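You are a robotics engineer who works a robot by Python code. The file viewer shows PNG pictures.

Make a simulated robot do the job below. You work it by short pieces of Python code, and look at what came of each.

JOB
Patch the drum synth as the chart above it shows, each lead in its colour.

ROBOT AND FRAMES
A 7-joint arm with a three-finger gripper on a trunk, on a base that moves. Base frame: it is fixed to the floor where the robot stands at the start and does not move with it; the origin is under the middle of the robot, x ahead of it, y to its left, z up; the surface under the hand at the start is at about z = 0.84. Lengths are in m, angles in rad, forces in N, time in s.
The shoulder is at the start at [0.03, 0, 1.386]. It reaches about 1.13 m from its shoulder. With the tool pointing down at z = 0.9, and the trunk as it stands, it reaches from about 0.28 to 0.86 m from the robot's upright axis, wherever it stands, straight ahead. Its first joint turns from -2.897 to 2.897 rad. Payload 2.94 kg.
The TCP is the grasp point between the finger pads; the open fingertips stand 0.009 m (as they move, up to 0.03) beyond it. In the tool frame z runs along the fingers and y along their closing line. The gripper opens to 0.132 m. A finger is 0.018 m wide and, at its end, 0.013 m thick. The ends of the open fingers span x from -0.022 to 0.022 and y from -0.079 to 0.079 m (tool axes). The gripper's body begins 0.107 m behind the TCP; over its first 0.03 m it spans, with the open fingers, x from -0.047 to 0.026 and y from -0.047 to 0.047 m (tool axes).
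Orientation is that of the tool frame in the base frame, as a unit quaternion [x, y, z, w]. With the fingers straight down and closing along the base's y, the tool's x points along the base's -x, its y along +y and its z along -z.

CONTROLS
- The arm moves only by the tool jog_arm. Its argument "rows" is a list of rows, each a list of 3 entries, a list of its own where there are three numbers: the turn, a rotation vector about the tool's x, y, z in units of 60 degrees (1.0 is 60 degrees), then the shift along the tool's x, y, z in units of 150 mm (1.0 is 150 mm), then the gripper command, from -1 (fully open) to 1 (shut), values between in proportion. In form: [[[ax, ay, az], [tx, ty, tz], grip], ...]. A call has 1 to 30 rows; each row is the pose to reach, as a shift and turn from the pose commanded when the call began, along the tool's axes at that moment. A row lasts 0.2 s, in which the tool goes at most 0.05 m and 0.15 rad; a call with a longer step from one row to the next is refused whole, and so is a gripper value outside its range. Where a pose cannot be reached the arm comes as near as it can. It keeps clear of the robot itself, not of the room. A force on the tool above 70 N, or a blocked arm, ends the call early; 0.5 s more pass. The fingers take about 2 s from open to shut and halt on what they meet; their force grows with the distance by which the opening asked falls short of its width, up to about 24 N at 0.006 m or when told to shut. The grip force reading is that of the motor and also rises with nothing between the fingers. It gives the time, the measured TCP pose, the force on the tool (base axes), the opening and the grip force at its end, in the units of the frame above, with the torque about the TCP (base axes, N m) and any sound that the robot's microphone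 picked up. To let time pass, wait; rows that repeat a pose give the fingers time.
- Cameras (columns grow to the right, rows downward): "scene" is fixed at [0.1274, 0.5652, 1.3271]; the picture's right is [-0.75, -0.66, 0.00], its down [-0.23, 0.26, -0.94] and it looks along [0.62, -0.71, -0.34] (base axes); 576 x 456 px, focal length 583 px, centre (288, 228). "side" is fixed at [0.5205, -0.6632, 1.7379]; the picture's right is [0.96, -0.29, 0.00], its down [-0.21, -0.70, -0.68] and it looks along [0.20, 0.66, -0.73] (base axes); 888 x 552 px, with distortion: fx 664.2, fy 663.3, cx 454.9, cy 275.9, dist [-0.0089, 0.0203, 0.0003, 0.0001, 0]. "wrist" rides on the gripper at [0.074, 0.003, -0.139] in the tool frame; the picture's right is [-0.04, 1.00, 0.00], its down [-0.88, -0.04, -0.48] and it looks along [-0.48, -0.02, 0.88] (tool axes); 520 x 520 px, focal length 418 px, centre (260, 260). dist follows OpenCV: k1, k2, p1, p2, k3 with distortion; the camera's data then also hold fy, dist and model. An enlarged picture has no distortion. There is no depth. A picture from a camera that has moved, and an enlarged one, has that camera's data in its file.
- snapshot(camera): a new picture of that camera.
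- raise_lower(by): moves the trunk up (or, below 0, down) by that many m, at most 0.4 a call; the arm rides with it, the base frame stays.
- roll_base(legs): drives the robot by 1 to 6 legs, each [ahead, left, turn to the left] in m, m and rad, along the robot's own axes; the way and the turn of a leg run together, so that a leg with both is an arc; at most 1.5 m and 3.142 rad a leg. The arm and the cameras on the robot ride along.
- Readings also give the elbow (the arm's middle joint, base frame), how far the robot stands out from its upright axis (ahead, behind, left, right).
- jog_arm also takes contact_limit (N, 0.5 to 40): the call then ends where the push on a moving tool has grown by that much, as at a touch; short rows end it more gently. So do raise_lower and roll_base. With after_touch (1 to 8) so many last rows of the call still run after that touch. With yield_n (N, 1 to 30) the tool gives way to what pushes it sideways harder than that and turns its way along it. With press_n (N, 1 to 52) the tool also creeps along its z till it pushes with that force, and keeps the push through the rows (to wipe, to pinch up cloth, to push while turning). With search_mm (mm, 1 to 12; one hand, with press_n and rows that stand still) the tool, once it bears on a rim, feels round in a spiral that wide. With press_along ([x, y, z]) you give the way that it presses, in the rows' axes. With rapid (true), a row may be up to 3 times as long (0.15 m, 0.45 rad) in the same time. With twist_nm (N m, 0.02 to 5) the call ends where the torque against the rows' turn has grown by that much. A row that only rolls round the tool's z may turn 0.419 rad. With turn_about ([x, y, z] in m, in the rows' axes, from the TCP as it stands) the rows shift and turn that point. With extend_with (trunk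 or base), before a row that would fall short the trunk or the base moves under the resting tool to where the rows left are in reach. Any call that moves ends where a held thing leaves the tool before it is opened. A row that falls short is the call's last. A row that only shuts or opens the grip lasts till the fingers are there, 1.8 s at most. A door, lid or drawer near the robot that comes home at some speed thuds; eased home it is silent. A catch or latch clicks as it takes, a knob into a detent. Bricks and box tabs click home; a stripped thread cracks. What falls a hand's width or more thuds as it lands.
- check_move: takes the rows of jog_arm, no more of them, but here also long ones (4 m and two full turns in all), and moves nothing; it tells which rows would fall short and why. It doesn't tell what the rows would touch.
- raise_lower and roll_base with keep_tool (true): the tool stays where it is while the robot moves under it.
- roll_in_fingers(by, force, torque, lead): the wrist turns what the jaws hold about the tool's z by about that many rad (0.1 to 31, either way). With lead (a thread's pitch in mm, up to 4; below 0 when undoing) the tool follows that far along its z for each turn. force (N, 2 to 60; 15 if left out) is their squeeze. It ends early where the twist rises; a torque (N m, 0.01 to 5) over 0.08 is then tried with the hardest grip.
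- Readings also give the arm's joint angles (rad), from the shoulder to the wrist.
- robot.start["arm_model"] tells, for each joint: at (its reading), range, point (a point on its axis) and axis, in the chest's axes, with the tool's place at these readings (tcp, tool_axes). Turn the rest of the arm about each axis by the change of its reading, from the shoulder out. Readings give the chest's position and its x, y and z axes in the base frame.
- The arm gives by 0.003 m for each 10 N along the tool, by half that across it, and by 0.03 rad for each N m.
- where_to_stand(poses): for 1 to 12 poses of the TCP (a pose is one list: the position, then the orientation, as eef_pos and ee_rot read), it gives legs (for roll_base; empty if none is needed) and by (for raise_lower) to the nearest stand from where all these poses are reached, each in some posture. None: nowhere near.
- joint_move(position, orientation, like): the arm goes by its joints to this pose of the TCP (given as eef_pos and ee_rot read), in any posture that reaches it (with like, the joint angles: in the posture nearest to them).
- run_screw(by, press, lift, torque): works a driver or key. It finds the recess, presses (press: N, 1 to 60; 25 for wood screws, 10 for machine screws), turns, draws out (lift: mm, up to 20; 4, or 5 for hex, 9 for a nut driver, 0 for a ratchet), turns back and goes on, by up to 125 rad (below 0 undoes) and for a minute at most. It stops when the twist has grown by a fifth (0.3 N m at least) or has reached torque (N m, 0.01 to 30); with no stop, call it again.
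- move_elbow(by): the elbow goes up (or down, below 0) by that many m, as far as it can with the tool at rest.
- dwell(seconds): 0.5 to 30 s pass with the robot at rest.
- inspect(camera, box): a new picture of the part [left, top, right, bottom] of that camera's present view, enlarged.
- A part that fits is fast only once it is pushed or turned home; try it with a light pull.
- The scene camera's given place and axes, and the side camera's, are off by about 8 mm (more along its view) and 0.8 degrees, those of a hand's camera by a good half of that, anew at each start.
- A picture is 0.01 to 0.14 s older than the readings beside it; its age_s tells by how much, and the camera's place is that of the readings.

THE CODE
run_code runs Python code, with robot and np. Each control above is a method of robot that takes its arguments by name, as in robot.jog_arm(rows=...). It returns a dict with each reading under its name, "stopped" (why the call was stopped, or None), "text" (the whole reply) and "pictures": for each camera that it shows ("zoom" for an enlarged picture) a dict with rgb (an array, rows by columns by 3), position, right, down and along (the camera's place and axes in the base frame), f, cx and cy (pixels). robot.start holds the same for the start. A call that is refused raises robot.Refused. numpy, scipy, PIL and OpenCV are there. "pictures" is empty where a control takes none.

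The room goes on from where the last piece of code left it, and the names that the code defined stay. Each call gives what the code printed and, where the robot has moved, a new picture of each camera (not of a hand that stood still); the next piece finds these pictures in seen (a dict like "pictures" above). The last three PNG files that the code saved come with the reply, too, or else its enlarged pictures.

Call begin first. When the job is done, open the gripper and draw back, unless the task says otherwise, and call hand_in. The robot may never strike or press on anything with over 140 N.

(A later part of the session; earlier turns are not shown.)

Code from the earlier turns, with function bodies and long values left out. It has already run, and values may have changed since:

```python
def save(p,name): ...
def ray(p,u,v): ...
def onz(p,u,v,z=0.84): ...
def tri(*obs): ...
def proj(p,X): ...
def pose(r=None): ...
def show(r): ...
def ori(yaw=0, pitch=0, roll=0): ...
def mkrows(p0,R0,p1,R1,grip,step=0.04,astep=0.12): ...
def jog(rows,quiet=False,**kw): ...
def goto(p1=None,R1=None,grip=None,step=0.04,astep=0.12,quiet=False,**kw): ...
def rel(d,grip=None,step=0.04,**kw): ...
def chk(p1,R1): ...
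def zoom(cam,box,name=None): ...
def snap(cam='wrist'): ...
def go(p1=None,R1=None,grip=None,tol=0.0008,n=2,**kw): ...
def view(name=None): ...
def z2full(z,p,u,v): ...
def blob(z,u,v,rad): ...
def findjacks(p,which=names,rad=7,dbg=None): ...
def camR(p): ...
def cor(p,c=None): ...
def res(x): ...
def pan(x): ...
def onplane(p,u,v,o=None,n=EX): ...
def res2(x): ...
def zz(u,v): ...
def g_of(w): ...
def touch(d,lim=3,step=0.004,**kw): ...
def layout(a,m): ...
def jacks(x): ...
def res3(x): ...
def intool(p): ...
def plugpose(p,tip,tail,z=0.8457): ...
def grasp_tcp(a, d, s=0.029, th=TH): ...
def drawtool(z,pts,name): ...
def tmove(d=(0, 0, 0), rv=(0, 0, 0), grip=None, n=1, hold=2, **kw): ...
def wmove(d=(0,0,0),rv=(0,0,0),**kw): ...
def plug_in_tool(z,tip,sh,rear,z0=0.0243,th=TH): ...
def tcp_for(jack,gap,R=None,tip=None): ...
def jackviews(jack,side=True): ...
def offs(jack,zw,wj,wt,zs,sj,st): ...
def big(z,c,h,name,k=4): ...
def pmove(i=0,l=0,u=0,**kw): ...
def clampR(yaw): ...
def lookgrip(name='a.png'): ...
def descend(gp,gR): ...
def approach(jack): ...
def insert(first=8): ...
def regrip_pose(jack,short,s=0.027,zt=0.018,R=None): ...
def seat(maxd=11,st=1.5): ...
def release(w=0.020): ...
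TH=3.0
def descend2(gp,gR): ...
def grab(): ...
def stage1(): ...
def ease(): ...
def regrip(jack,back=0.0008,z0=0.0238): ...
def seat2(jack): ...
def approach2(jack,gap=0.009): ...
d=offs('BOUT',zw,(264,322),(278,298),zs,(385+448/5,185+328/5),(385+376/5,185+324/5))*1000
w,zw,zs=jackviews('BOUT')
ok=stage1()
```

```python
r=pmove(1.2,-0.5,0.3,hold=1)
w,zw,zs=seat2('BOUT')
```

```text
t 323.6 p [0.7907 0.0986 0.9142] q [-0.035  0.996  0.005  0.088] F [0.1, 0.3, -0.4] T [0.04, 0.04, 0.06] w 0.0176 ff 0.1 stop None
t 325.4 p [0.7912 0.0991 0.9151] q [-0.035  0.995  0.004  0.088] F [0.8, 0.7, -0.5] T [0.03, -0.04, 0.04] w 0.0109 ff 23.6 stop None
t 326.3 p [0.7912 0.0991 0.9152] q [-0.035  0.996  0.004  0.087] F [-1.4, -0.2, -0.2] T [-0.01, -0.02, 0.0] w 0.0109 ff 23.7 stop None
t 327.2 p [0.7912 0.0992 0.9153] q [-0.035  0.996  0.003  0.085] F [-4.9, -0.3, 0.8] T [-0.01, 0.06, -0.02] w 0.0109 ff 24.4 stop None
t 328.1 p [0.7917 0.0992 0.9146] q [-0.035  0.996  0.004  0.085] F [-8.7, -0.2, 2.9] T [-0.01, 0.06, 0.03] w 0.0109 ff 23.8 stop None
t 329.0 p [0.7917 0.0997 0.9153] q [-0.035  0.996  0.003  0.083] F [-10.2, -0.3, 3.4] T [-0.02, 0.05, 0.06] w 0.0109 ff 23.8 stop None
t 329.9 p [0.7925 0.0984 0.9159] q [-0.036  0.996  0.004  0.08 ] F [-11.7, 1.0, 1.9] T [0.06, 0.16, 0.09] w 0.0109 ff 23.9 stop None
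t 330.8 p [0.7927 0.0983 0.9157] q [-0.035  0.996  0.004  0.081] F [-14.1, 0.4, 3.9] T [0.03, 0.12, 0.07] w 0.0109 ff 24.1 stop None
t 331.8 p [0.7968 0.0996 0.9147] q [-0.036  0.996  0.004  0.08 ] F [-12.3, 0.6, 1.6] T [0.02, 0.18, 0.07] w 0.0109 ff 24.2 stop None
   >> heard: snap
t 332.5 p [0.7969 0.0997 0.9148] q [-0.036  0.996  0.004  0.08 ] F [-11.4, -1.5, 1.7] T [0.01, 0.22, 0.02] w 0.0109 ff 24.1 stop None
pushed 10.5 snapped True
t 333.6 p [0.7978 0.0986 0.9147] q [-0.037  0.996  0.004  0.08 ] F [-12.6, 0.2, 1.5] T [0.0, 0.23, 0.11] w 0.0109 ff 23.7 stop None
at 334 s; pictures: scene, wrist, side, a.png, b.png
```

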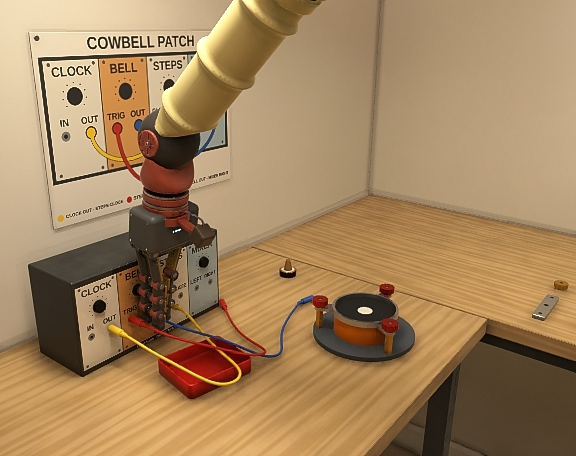

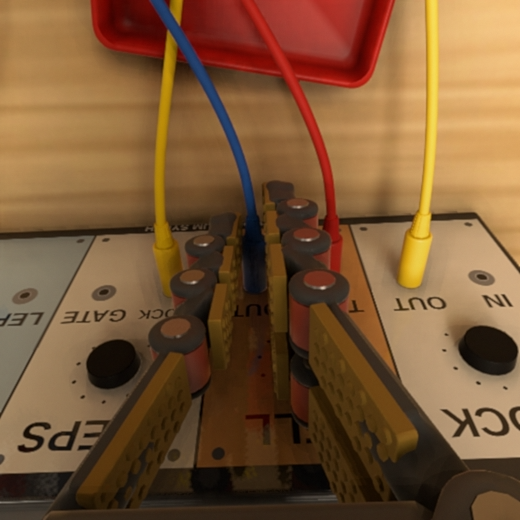

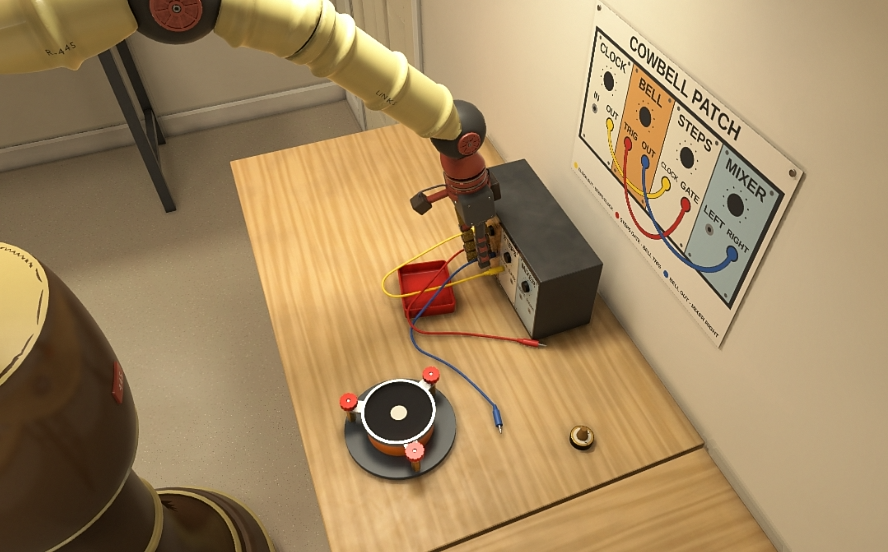

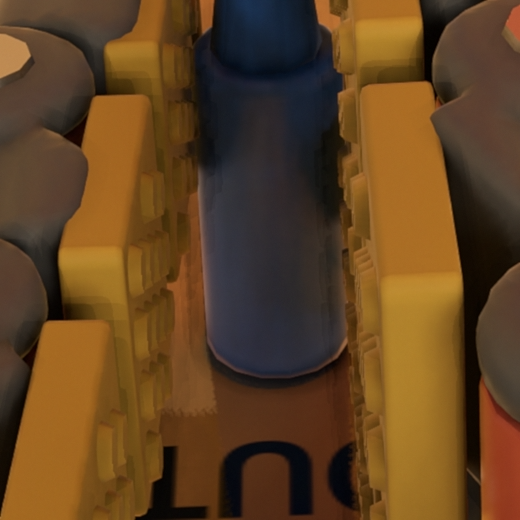

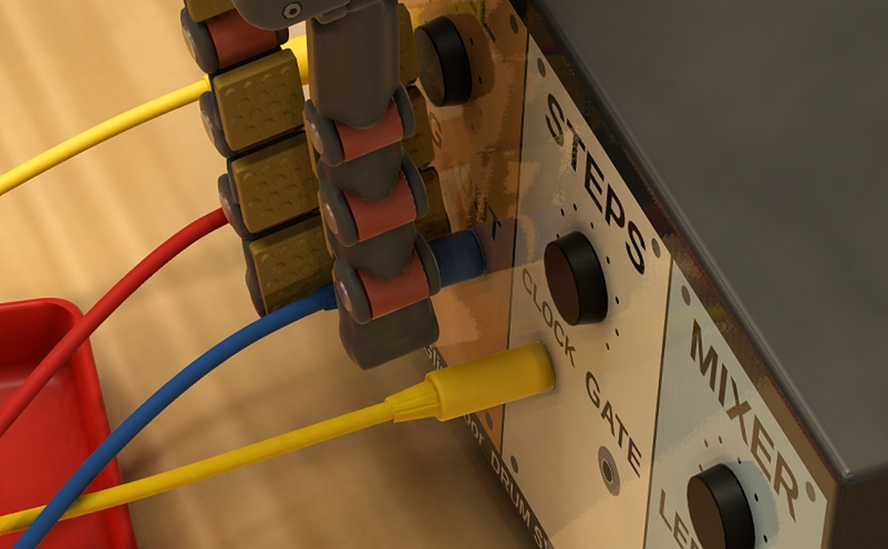

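```python
r=pmove(1.0,0,0.3,n=2,hold=3)
release(0.018)
w,zw,zs=jackviews('BOUT')
r=go([0.765,-0.075,1.0],clampR(-20),grip=g_of(0.05),tol=0.003,n=1)
z=zoom('wrist',[170,170,370,370],'c.png')
```

```text
t 335.5 p [0.7979 0.0986 0.9148] q [-0.036  0.996  0.004  0.078] F [-15.4, -1.7, 2.7] T [-0.01, 0.24, 0.08] w 0.0109 ff 23.5 stop None
t 340.0 p [0.7961 0.0999 0.9165] q [-0.034  0.996  0.004  0.086] F [1.4, 0.0, -1.8] T [0.01, 0.08, -0.04] w 0.0109 ff 23.4 stop None
t 341.4 p [0.7967 0.0999 0.9173] q [-0.034  0.996  0.003  0.086] F [-0.5, -0.3, 0.6] T [-0.01, 0.03, -0.02] w 0.017 ff 0.1 stop None
t 342.7 p [0.7919 0.0996 0.9491] q [-0.034  0.996  0.003  0.086] F [1.3, 0.1, 0.3] T [0.02, 0.0, 0.0] w 0.017 ff 0.1 stop None
t 344.0 p [0.754  0.0963 0.9995] q [-0.034  0.996  0.003  0.086] F [-0.4, 0.0, -0.5] T [0.01, -0.02, -0.01] w 0.017 ff 0.1 stop None
t 346.5 p [ 0.7635 -0.0763  0.9984] q [ 0.173  0.985 -0.002  0.027] F [0.1, -0.3, -0.1] T [-0.02, -0.04, 0.0] w 0.0503 ff 0.1 stop None
at 347 s; pictures: scene, wrist, side, a.png, b.png, c.png
```

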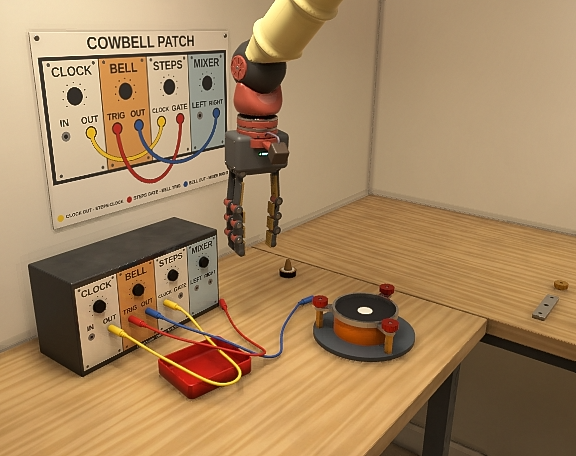

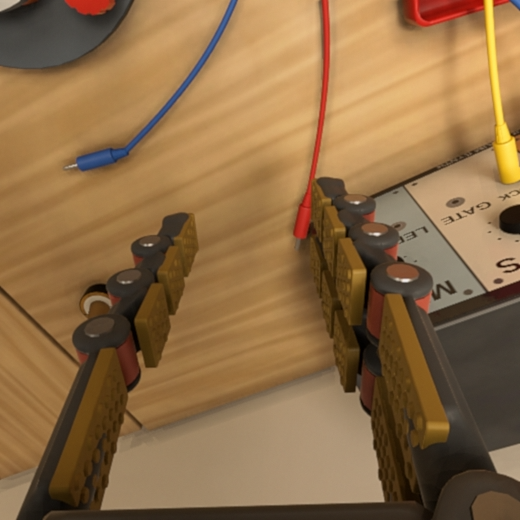

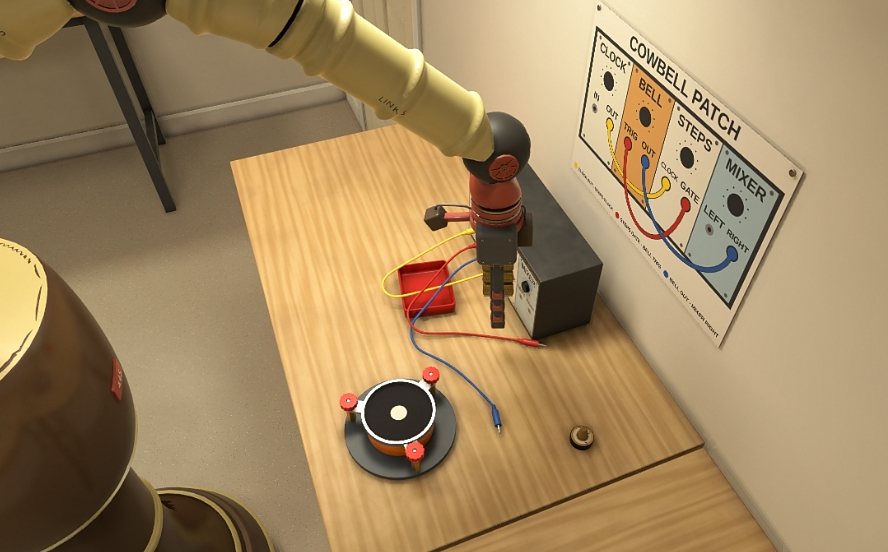

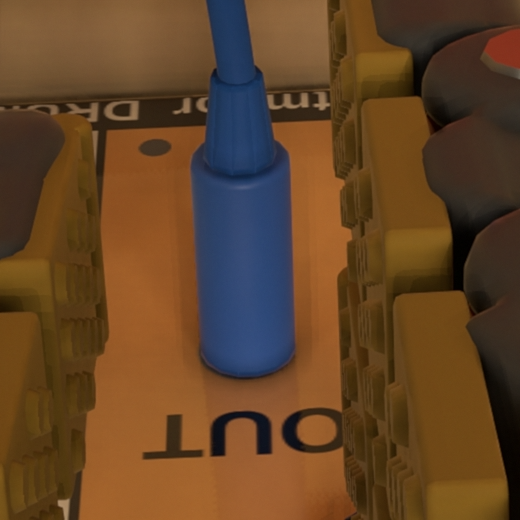

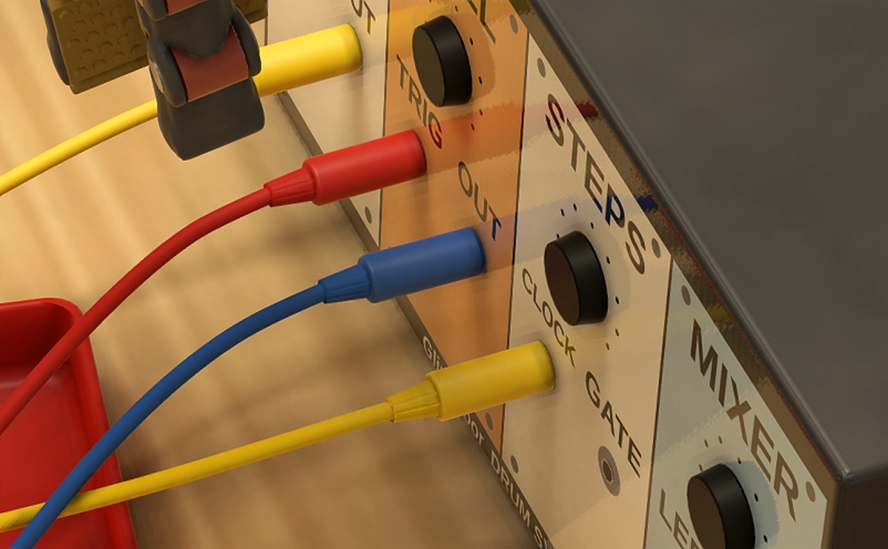

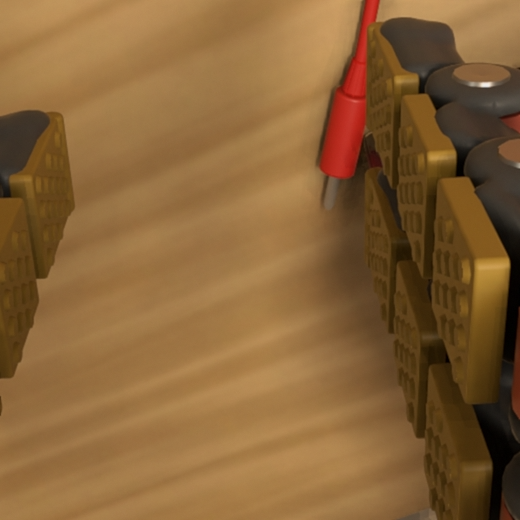

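```python
a,d,yw,L=plugpose(z,(337,170),(351,97)); print(a,yw,L)
w=seen['wrist']; q=cor(w)
for uv in [(311,190),(316,160),(321,120),(325,60),(326,0)]: print(uv,onz(q,*uv,0.845))
zs=zoom('side',[400,290,570,400],'a.png'); zc=zoom('scene',[190,270,320,373],'b.png')
```

```text
[ 0.8443 -0.0701  0.8457] -29.403620497751156 0.024217499788019712
(311, 190) [ 0.812  -0.0495  0.845 ]
(316, 160) [ 0.7919 -0.0389  0.845 ]
(321, 120) [ 0.7669 -0.0269  0.845 ]
(325, 60) [ 0.7328 -0.0131  0.845 ]
(326, 0) [ 0.7024 -0.0026  0.845 ]
at 347 s; pictures: a.png, b.png
```

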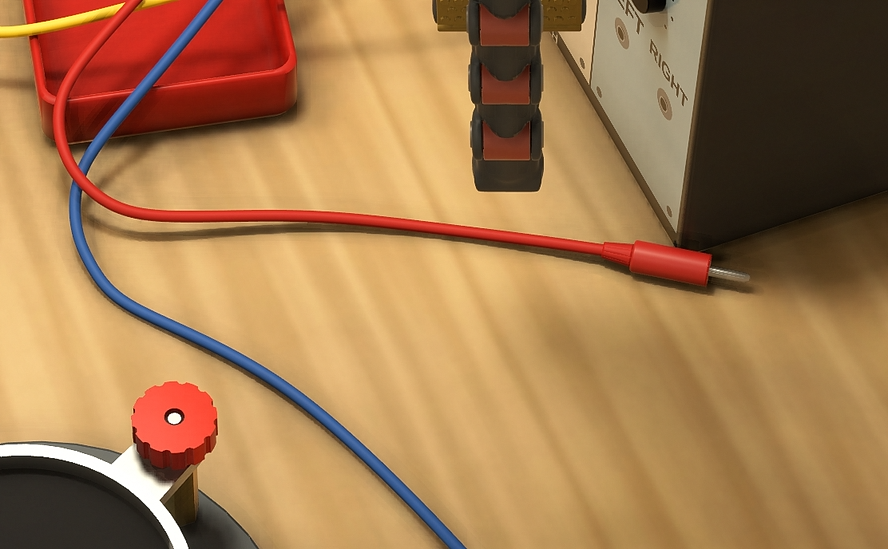

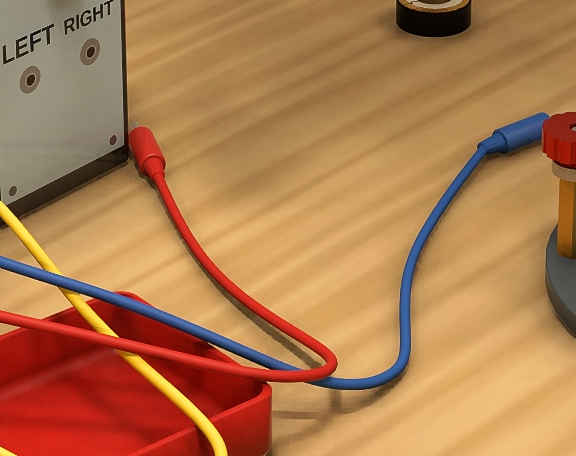

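```python
Rs=clampR(-25)
r=go([0.765,-0.0262,0.96],Rs,grip=g_of(0.020),tol=0.002,n=1)
r=go([0.765,-0.0262,0.892],Rs,tol=0.002,n=1,step=0.02)
p,R=pose(); r=wmove([0,0,0.8715-p[2]],n=5,hold=2,contact_limit=3)
z=lookgrip('a.png')
```

```text
t 348.8 p [ 0.7659 -0.027   0.9594] q [ 0.219  0.975 -0.007  0.025] F [0.1, 0.0, -0.3] T [0.02, 0.02, -0.03] w 0.0202 ff 0.1 stop None
t 351.5 p [ 0.7662 -0.0254  0.8908] q [ 0.215  0.976 -0.005  0.026] F [-0.5, 0.5, -0.2] T [0.0, -0.04, 0.03] w 0.0202 ff 0.1 stop None
t 353.2 p [ 0.7656 -0.0255  0.8736] q [ 0.215  0.976 -0.005  0.026] F [-0.6, 0.4, 0.9] T [-0.01, 0.0, 0.01] w 0.0202 ff 0.2 stop None
at 353 s; pictures: scene, wrist, side, a.png
```

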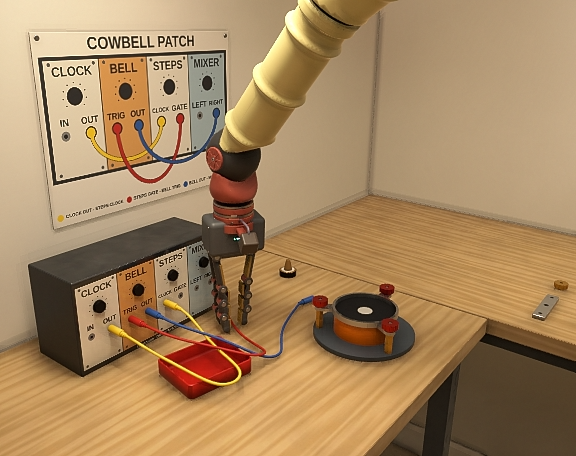

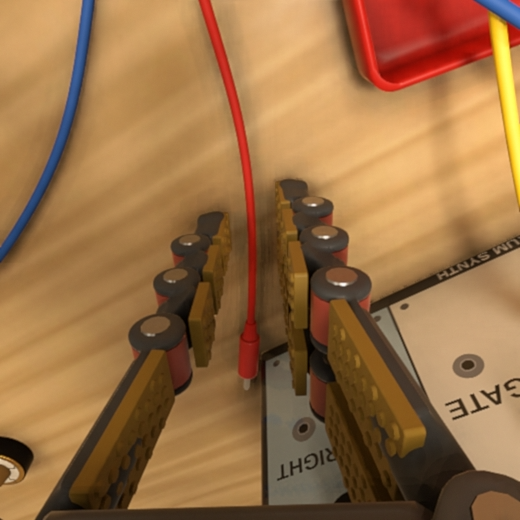

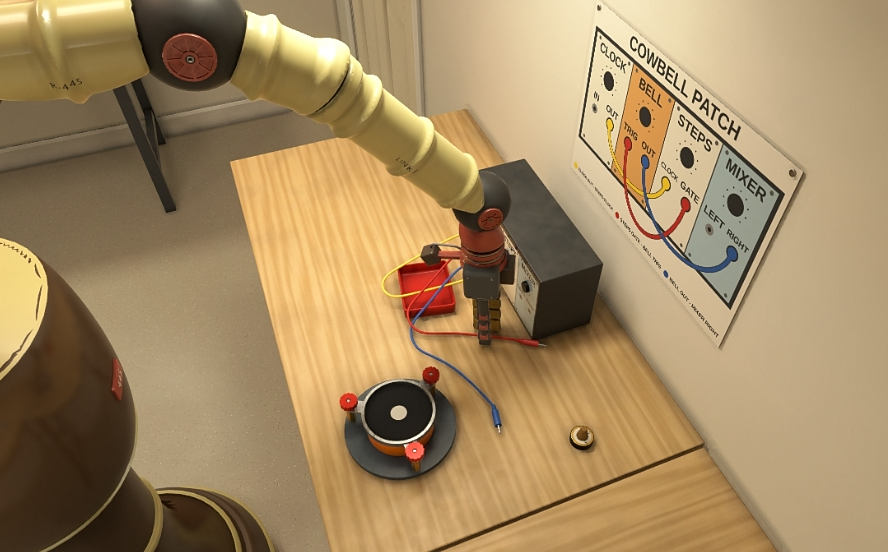

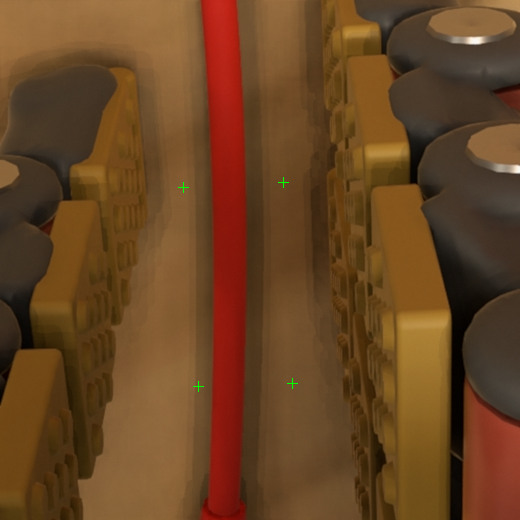

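```python
for i in range(8):
    r=wmove([0,0,-0.001],hold=4,quiet=True); mf=r.get('mean force',r['force'])
    if mf[2]>1.4: break
show(r)
r=wmove([0,0,0.0008+0.0003*max(0,mf[2])],hold=1)
r=wmove([-0.010,-0.043,0],[0,0,np.radians(-15)],n=12,hold=2,contact_limit=5)
z=zoom('wrist',[170,170,370,420],'a.png')
```

```text
t 357.6 p [ 0.7661 -0.0251  0.8709] q [ 0.215  0.976 -0.004  0.026] F [0.2, -0.4, 3.7] T [0.08, 0.03, -0.02] w 0.0199 ff 0.1 stop None
t 358.1 p [ 0.7659 -0.0258  0.8711] q [ 0.216  0.976 -0.004  0.026] F [0.1, -0.2, 0.8] T [0.02, -0.01, -0.01] w 0.0204 ff 0.1 stop None
t 361.1 p [ 0.7543 -0.0683  0.8701] q [ 0.34   0.94  -0.009  0.025] F [0.8, -0.4, -0.1] T [0.0, 0.03, 0.01] w 0.0204 ff 0.0 stop None
at 361 s; pictures: scene, wrist, side, a.png
```

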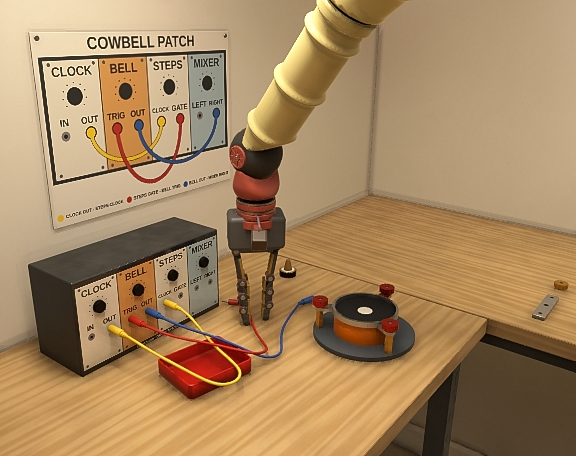

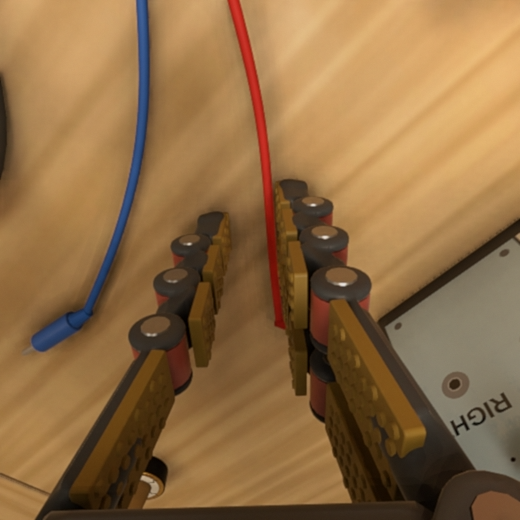

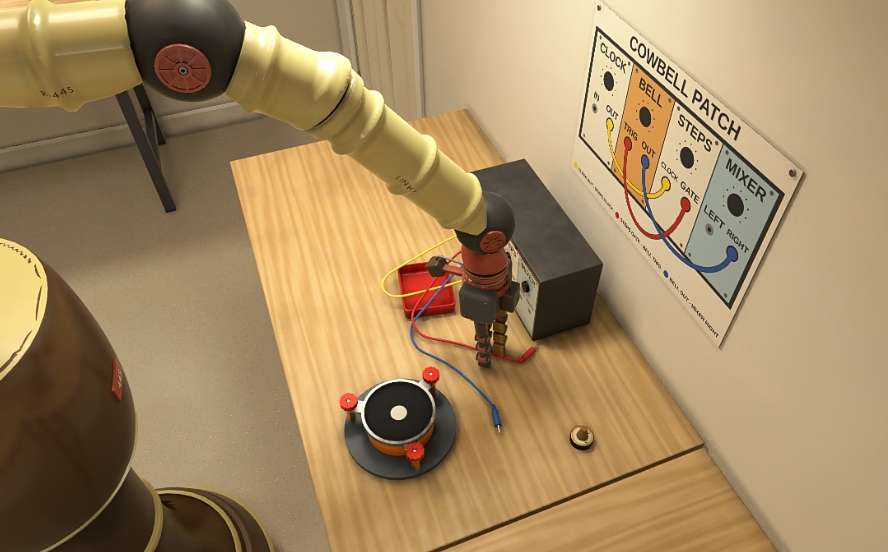

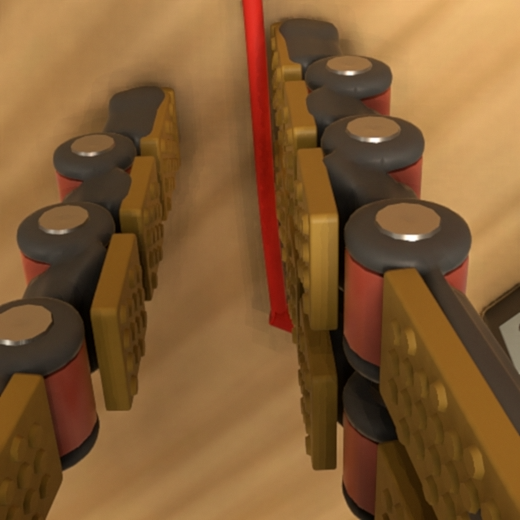

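```python
r=tmove([0,0.004,0],hold=1)
r=tmove(grip=1,hold=4)
r=wmove([0,0,0.006],hold=0)
r=wmove([-0.040,0.004,0],n=10,hold=2,contact_limit=5)
zs=zoom('side',[400,290,570,400],'a.png'); zc=zoom('scene',[190,270,320,373],'b.png')
```

```text
t 361.7 p [ 0.758  -0.0656  0.8714] q [ 0.34   0.94  -0.009  0.025] F [-0.3, 0.1, 0.3] T [0.03, 0.04, -0.02] w 0.0204 ff 0.1 stop None
t 363.5 p [ 0.7584 -0.0659  0.8717] q [ 0.34   0.94  -0.009  0.025] F [0.3, 0.4, -1.0] T [-0.02, 0.01, -0.02] w 0.0031 ff 24.3 stop None
t 364.2 p [ 0.758  -0.0651  0.8779] q [ 0.34   0.94  -0.009  0.025] F [0.4, -0.4, 0.3] T [-0.01, -0.02, -0.04] w 0.0031 ff 23.7 stop None
t 366.8 p [ 0.7181 -0.062   0.8777] q [ 0.34   0.94  -0.009  0.025] F [0.4, 0.7, -0.2] T [-0.01, -0.01, 0.03] w 0.0031 ff 24.2 stop None
at 367 s; pictures: scene, wrist, side, a.png, b.png
```

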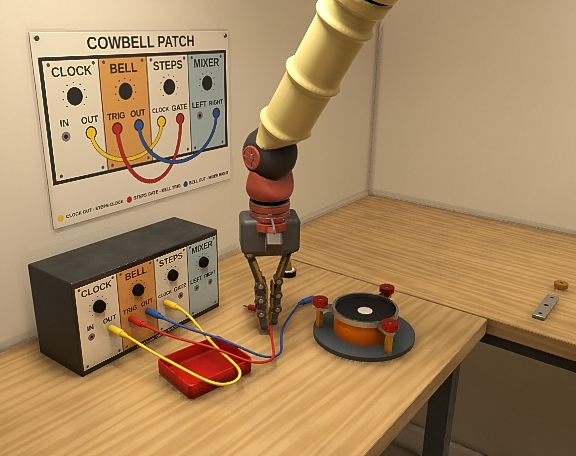

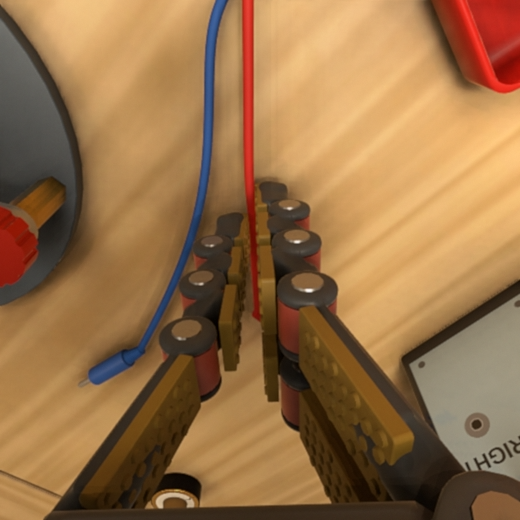

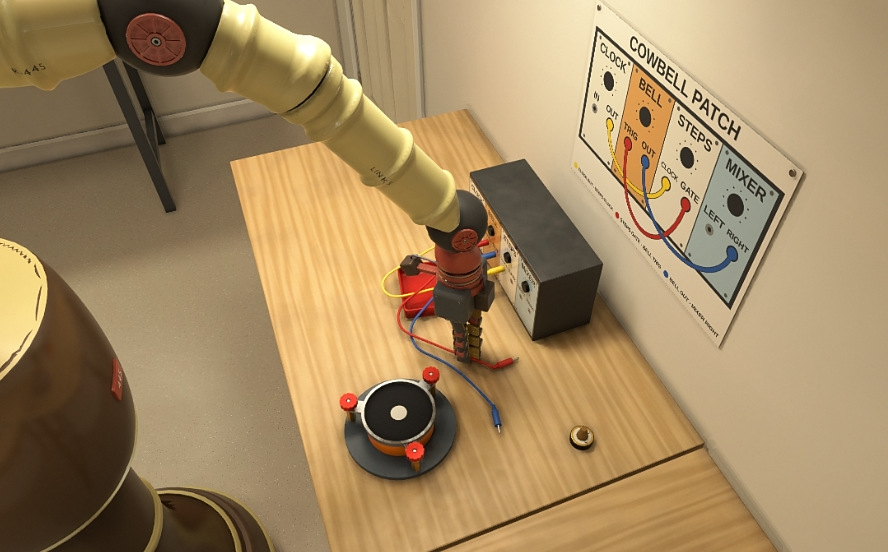

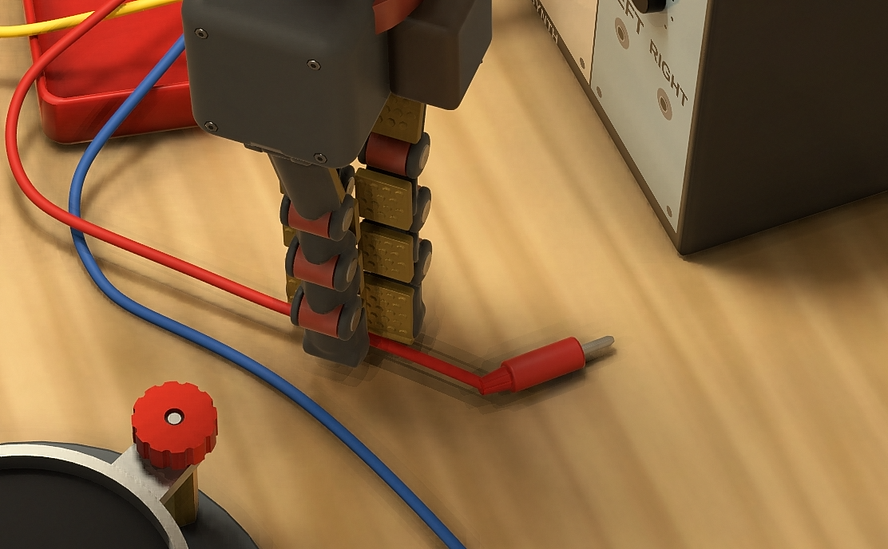

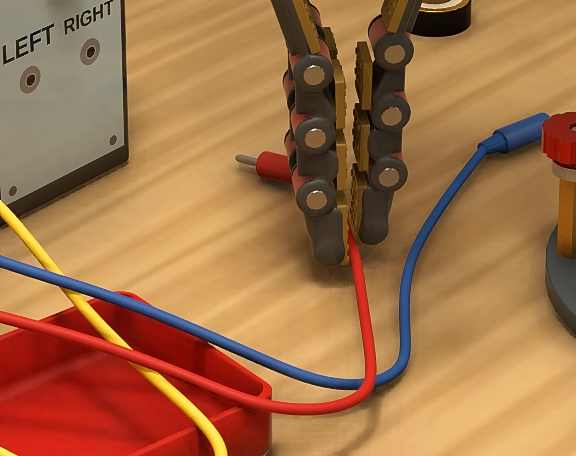

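```python
r=wmove([0,0,-0.005],hold=1)
r=tmove(grip=g_of(0.018),hold=2)
r=wmove([0,0,0.045],n=3,hold=0)
r=goto([0.765,-0.088,0.915],clampR(5),grip=g_of(0.032),step=0.025)
r=tmove(hold=2)
z=zoom('wrist',[180,140,340,300],'a.png')
```

```text
t 367.7 p [ 0.7188 -0.0613  0.8728] q [ 0.34   0.94  -0.009  0.025] F [0.8, -0.1, 0.4] T [0.02, 0.01, 0.01] w 0.0031 ff 24.0 stop None
t 368.9 p [ 0.7176 -0.0617  0.8716] q [ 0.34   0.94  -0.009  0.025] F [-0.2, 0.5, 0.1] T [0.03, -0.02, 0.0] w 0.0183 ff 0.1 stop None
t 370.0 p [ 0.7178 -0.0632  0.9174] q [ 0.34   0.94  -0.009  0.025] F [0.2, -0.4, -0.3] T [0.0, -0.02, 0.01] w 0.0183 ff 0.1 stop None
t 372.0 p [ 0.7653 -0.0884  0.914 ] q [-0.039  0.999  0.003  0.024] F [0.8, 0.2, 0.2] T [-0.01, -0.01, 0.0] w 0.0323 ff 0.2 stop None
t 372.7 p [ 0.7653 -0.0883  0.9138] q [-0.039  0.999  0.002  0.024] F [-0.6, 0.4, 0.3] T [0.04, -0.02, 0.0] w 0.0323 ff 0.1 stop None
at 373 s; pictures: scene, wrist, side, a.png
```

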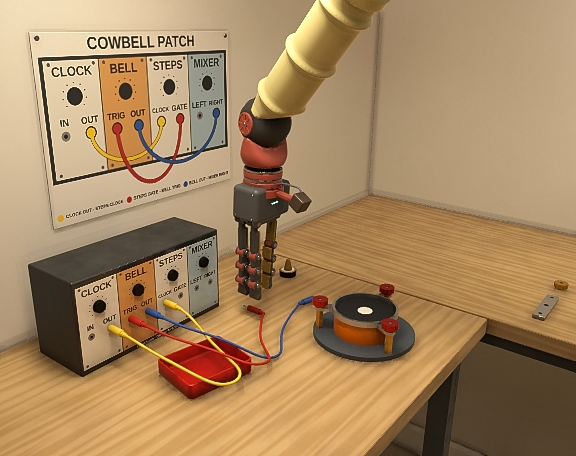

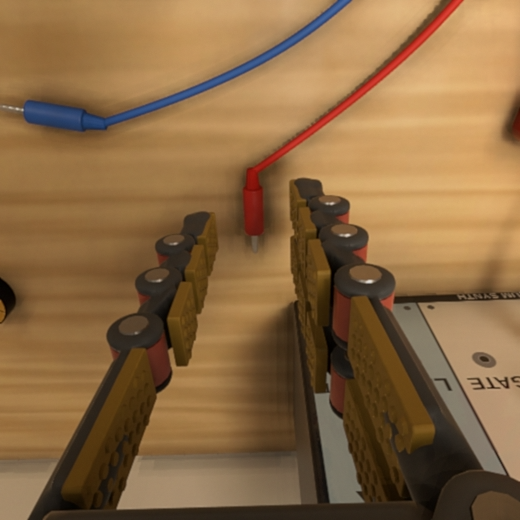

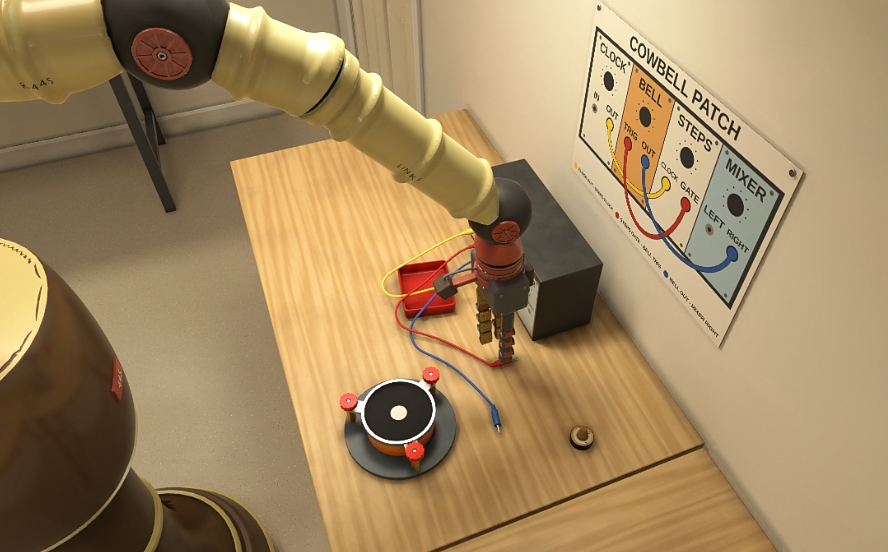

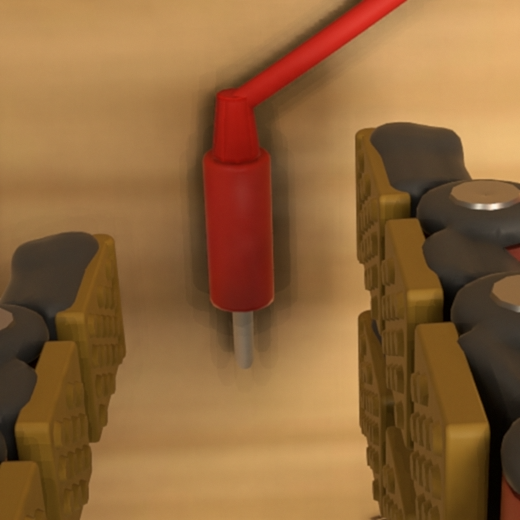

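```python
a,d,yw,L=plugpose(z,(242,298),(237,156)); print(a,yw,L)
K=onz(cor(z),233,95,0.8457); print(K,np.linalg.norm(K-a))
h=np.radians(yw-22); dh=np.array([np.cos(h),np.sin(h),0]); nh=np.array([-dh[1],dh[0],0])
gp,gR=grasp_tcp(K+dh*0.036+nh*0.006,dh,s=0.0285,th=TH); print(gp)
r=tmove(grip=g_of(0.038),hold=0)
z=descend2(gp,gR)
```

```text
[ 0.7896 -0.0866  0.8457] 3.200270203014448 0.025571476020671155
[ 0.754  -0.0889  0.8457] 0.03567732918706667
[ 0.7618 -0.0852  0.8708]
t 373.5 p [ 0.7646 -0.0876  0.9137] q [-0.043  0.999  0.003  0.025] F [-0.7, -0.4, 0.6] T [0.03, 0.02, 0.0] w 0.0384 ff 0.1 stop None
t 375.2 p [ 0.761  -0.085   0.8896] q [ 0.164  0.986 -0.005  0.027] F [-0.6, -0.4, -1.0] T [-0.02, 0.01, 0.0] w 0.0384 ff 0.0 stop None
t 377.0 p [ 0.7617 -0.0851  0.8748] q [ 0.164  0.986 -0.004  0.027] F [0.4, 0.8, -0.1] T [-0.01, 0.0, 0.01] w 0.0384 ff 0.1 stop None
at 377 s; pictures: scene, wrist, side, a.png
```

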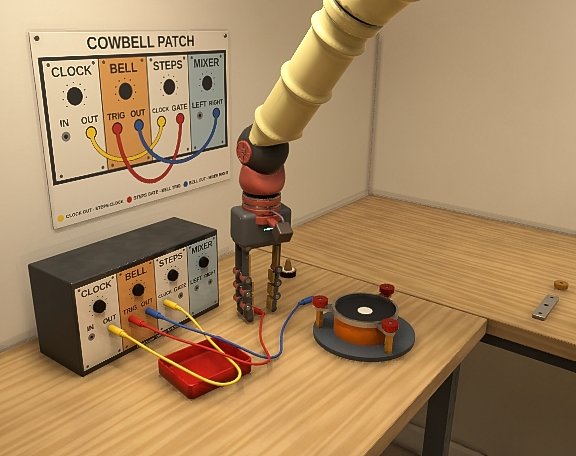

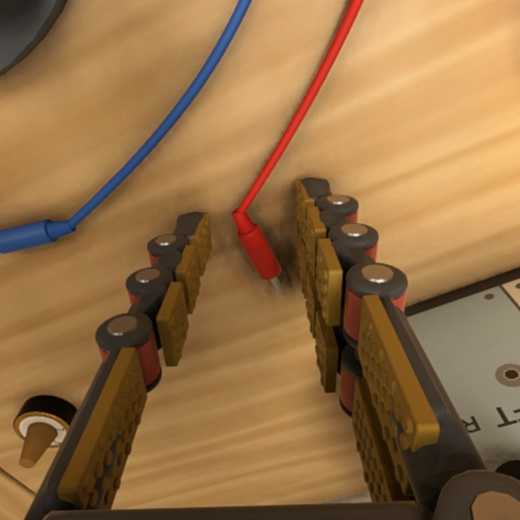

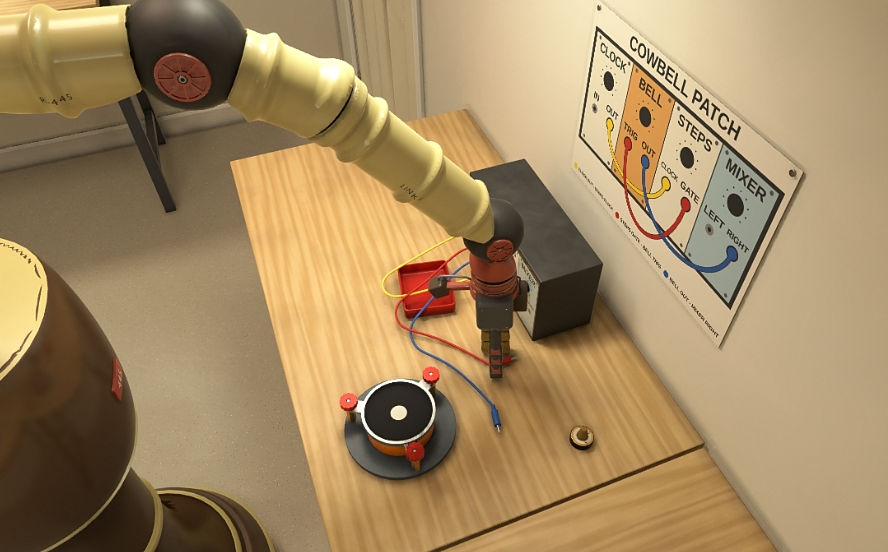

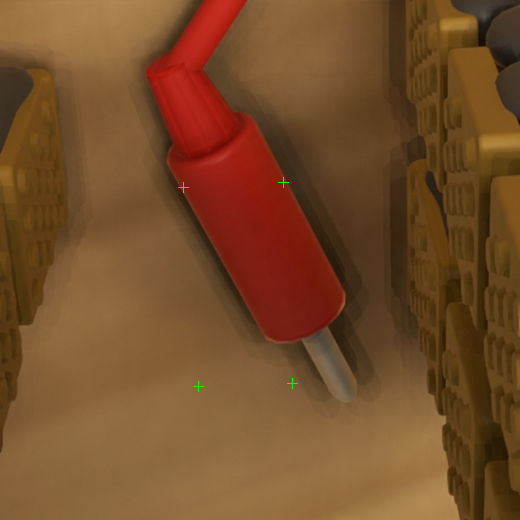

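```python
r=wmove([0,0,-0.0022],hold=2)
for wd in (0.030,0.024,0.019,0.0135):
    r=tmove(grip=g_of(wd),hold=1,quiet=True)
show(r)
z=lookgrip('a.png')
```

```text
t 377.7 p [ 0.7633 -0.0847  0.8732] q [ 0.164  0.986 -0.004  0.027] F [-0.3, 0.5, 0.0] T [0.0, 0.02, -0.03] w 0.0384 ff 0.1 stop None
t 381.7 p [ 0.7619 -0.0836  0.873 ] q [ 0.163  0.986 -0.005  0.028] F [0.2, 0.0, 0.4] T [0.01, 0.0, 0.0] w 0.0131 ff 0.0 stop None
at 382 s; pictures: scene, wrist, side, a.png
```

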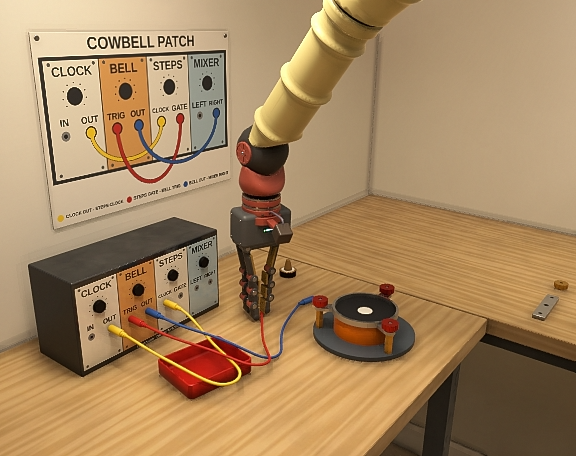

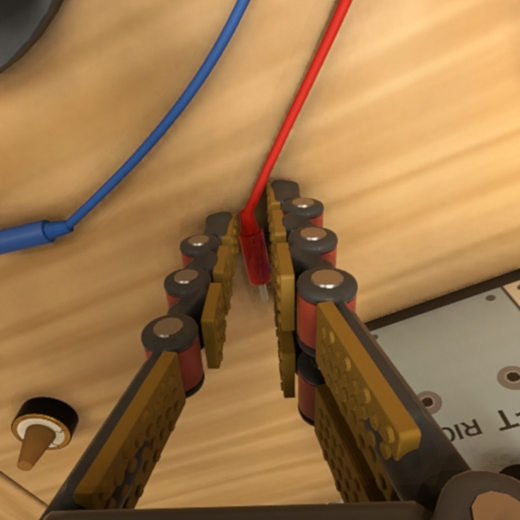

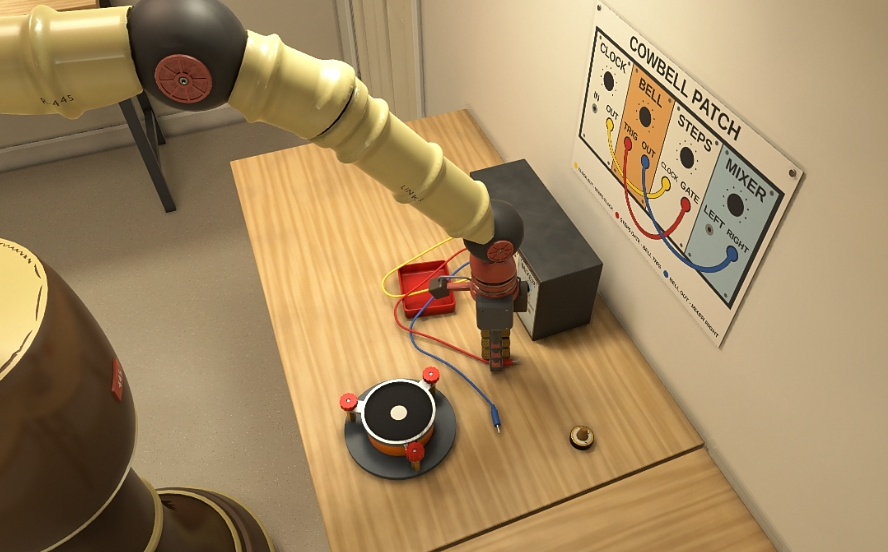

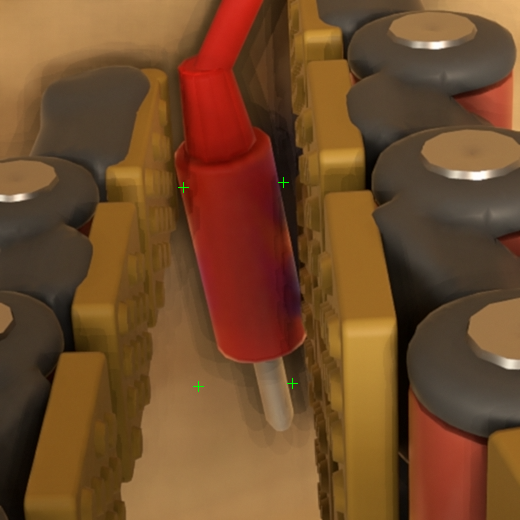

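```python
r=tmove(grip=g_of(0.017),hold=1)
r=tmove([0.0013,0,0],hold=1)
z=grab()
```

```text
t 382.3 p [ 0.7624 -0.0841  0.8731] q [ 0.162  0.986 -0.005  0.026] F [0.2, -0.7, 0.4] T [0.01, 0.0, 0.01] w 0.0173 ff 0.0 stop None
t 382.8 p [ 0.7616 -0.0845  0.8728] q [ 0.163  0.986 -0.005  0.027] F [-0.5, -0.4, 0.2] T [0.0, 0.03, -0.02] w 0.0173 ff 0.0 stop None
t 387.9 p [ 0.7614 -0.0848  0.8695] q [ 0.164  0.986 -0.005  0.026] F [-0.4, 1.1, 2.3] T [0.1, 0.08, 0.0] w 0.0173 ff 0.2 stop None
steps 4 [-0.82, 0.63, 1.8]
t 390.2 p [ 0.7616 -0.0848  0.8697] q [ 0.164  0.986 -0.005  0.026] F [0.6, 0.6, -0.3] T [0.0, -0.05, -0.01] w 0.011 ff 23.8 stop None
t 391.7 p [ 0.7625 -0.0837  0.9   ] q [ 0.164  0.986 -0.005  0.026] F [-0.7, -0.3, 0.0] T [0.0, -0.02, -0.01] w 0.011 ff 23.5 stop None
at 392 s; pictures: scene, wrist, side, a.png, b.png
```

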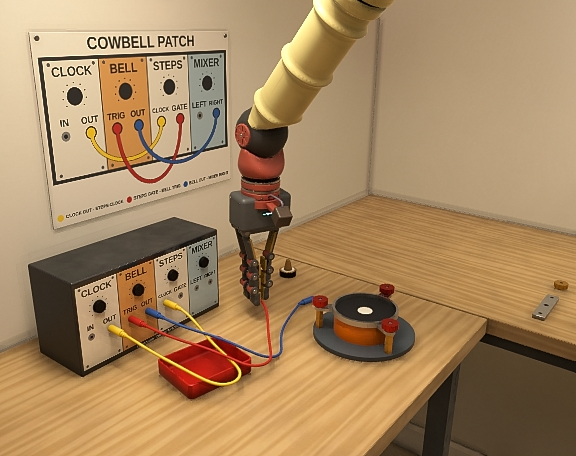

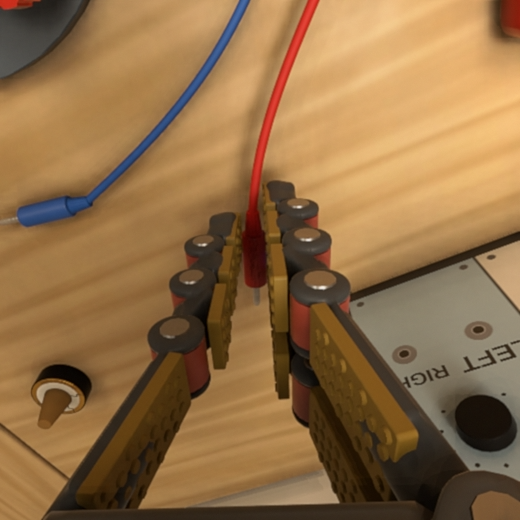

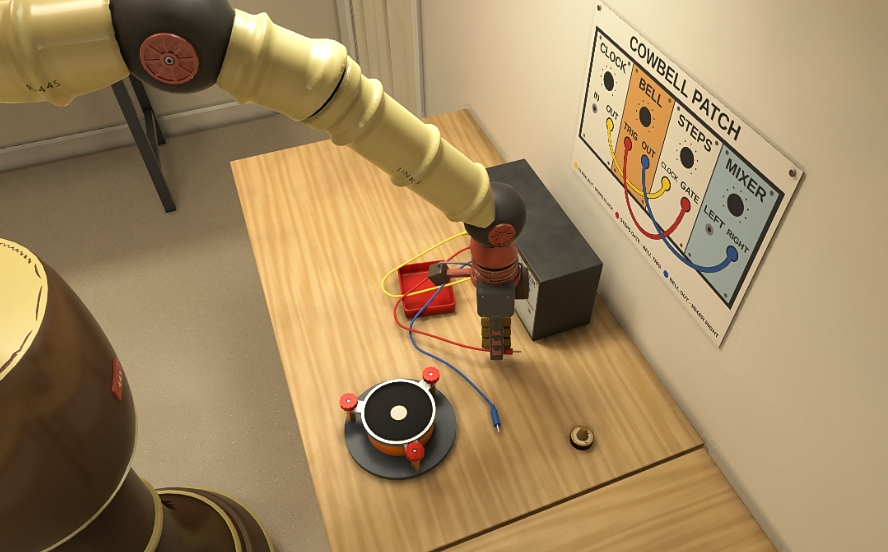

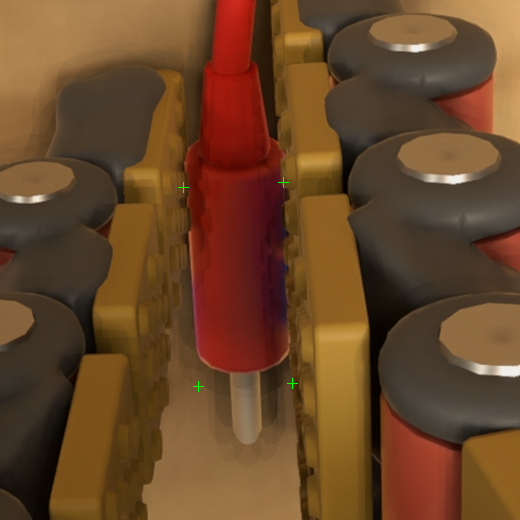

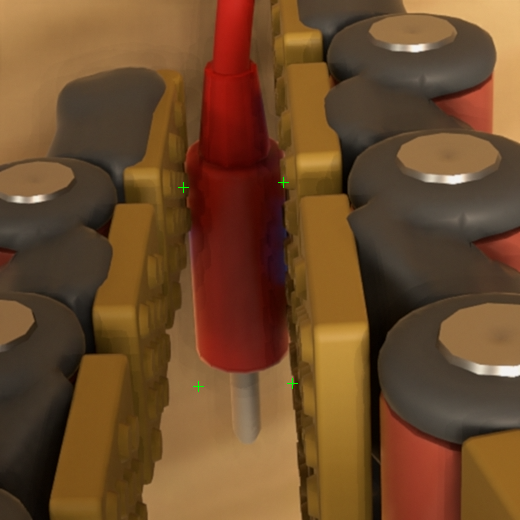

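```python
T_,S_,R_=plug_in_tool(z,(247,440),(242,352),(234,155),z0=0.0238,th=TH); print(T_,S_,R_); TIP=T_.copy()
r=goto([0.765,-0.06,0.965],clampR(-10),step=0.015,astep=0.06)
w,zw,zs=approach2('GATE')
```

```text
[-0.0377 -0.0003  0.0258] [-0.0248 -0.0002  0.0251] [0.0009 0.0003 0.0238]
t 393.1 p [ 0.7634 -0.0598  0.9646] q [ 0.09   0.996 -0.003  0.027] F [0.3, 0.2, 0.1] T [0.01, 0.0, 0.02] w 0.011 ff 24.0 stop None
t 395.0 p [0.7774 0.0284 0.9719] q [-0.038  0.999  0.003  0.027] F [-0.1, -0.2, 0.0] T [0.04, 0.03, 0.0] w 0.011 ff 24.3 stop None
t 396.7 p [0.779  0.0281 0.9476] q [-0.035  0.999 -0.003  0.024] F [-0.9, 0.5, -0.9] T [-0.02, -0.02, -0.02] w 0.011 ff 23.9 stop None
t 398.6 p [0.7821 0.031  0.9236] q [-0.035  0.999 -0.003  0.025] F [0.1, 0.4, 0.4] T [0.0, 0.01, 0.02] w 0.011 ff 23.7 stop None
at 399 s; pictures: scene, wrist, side, a.png, b.png
```

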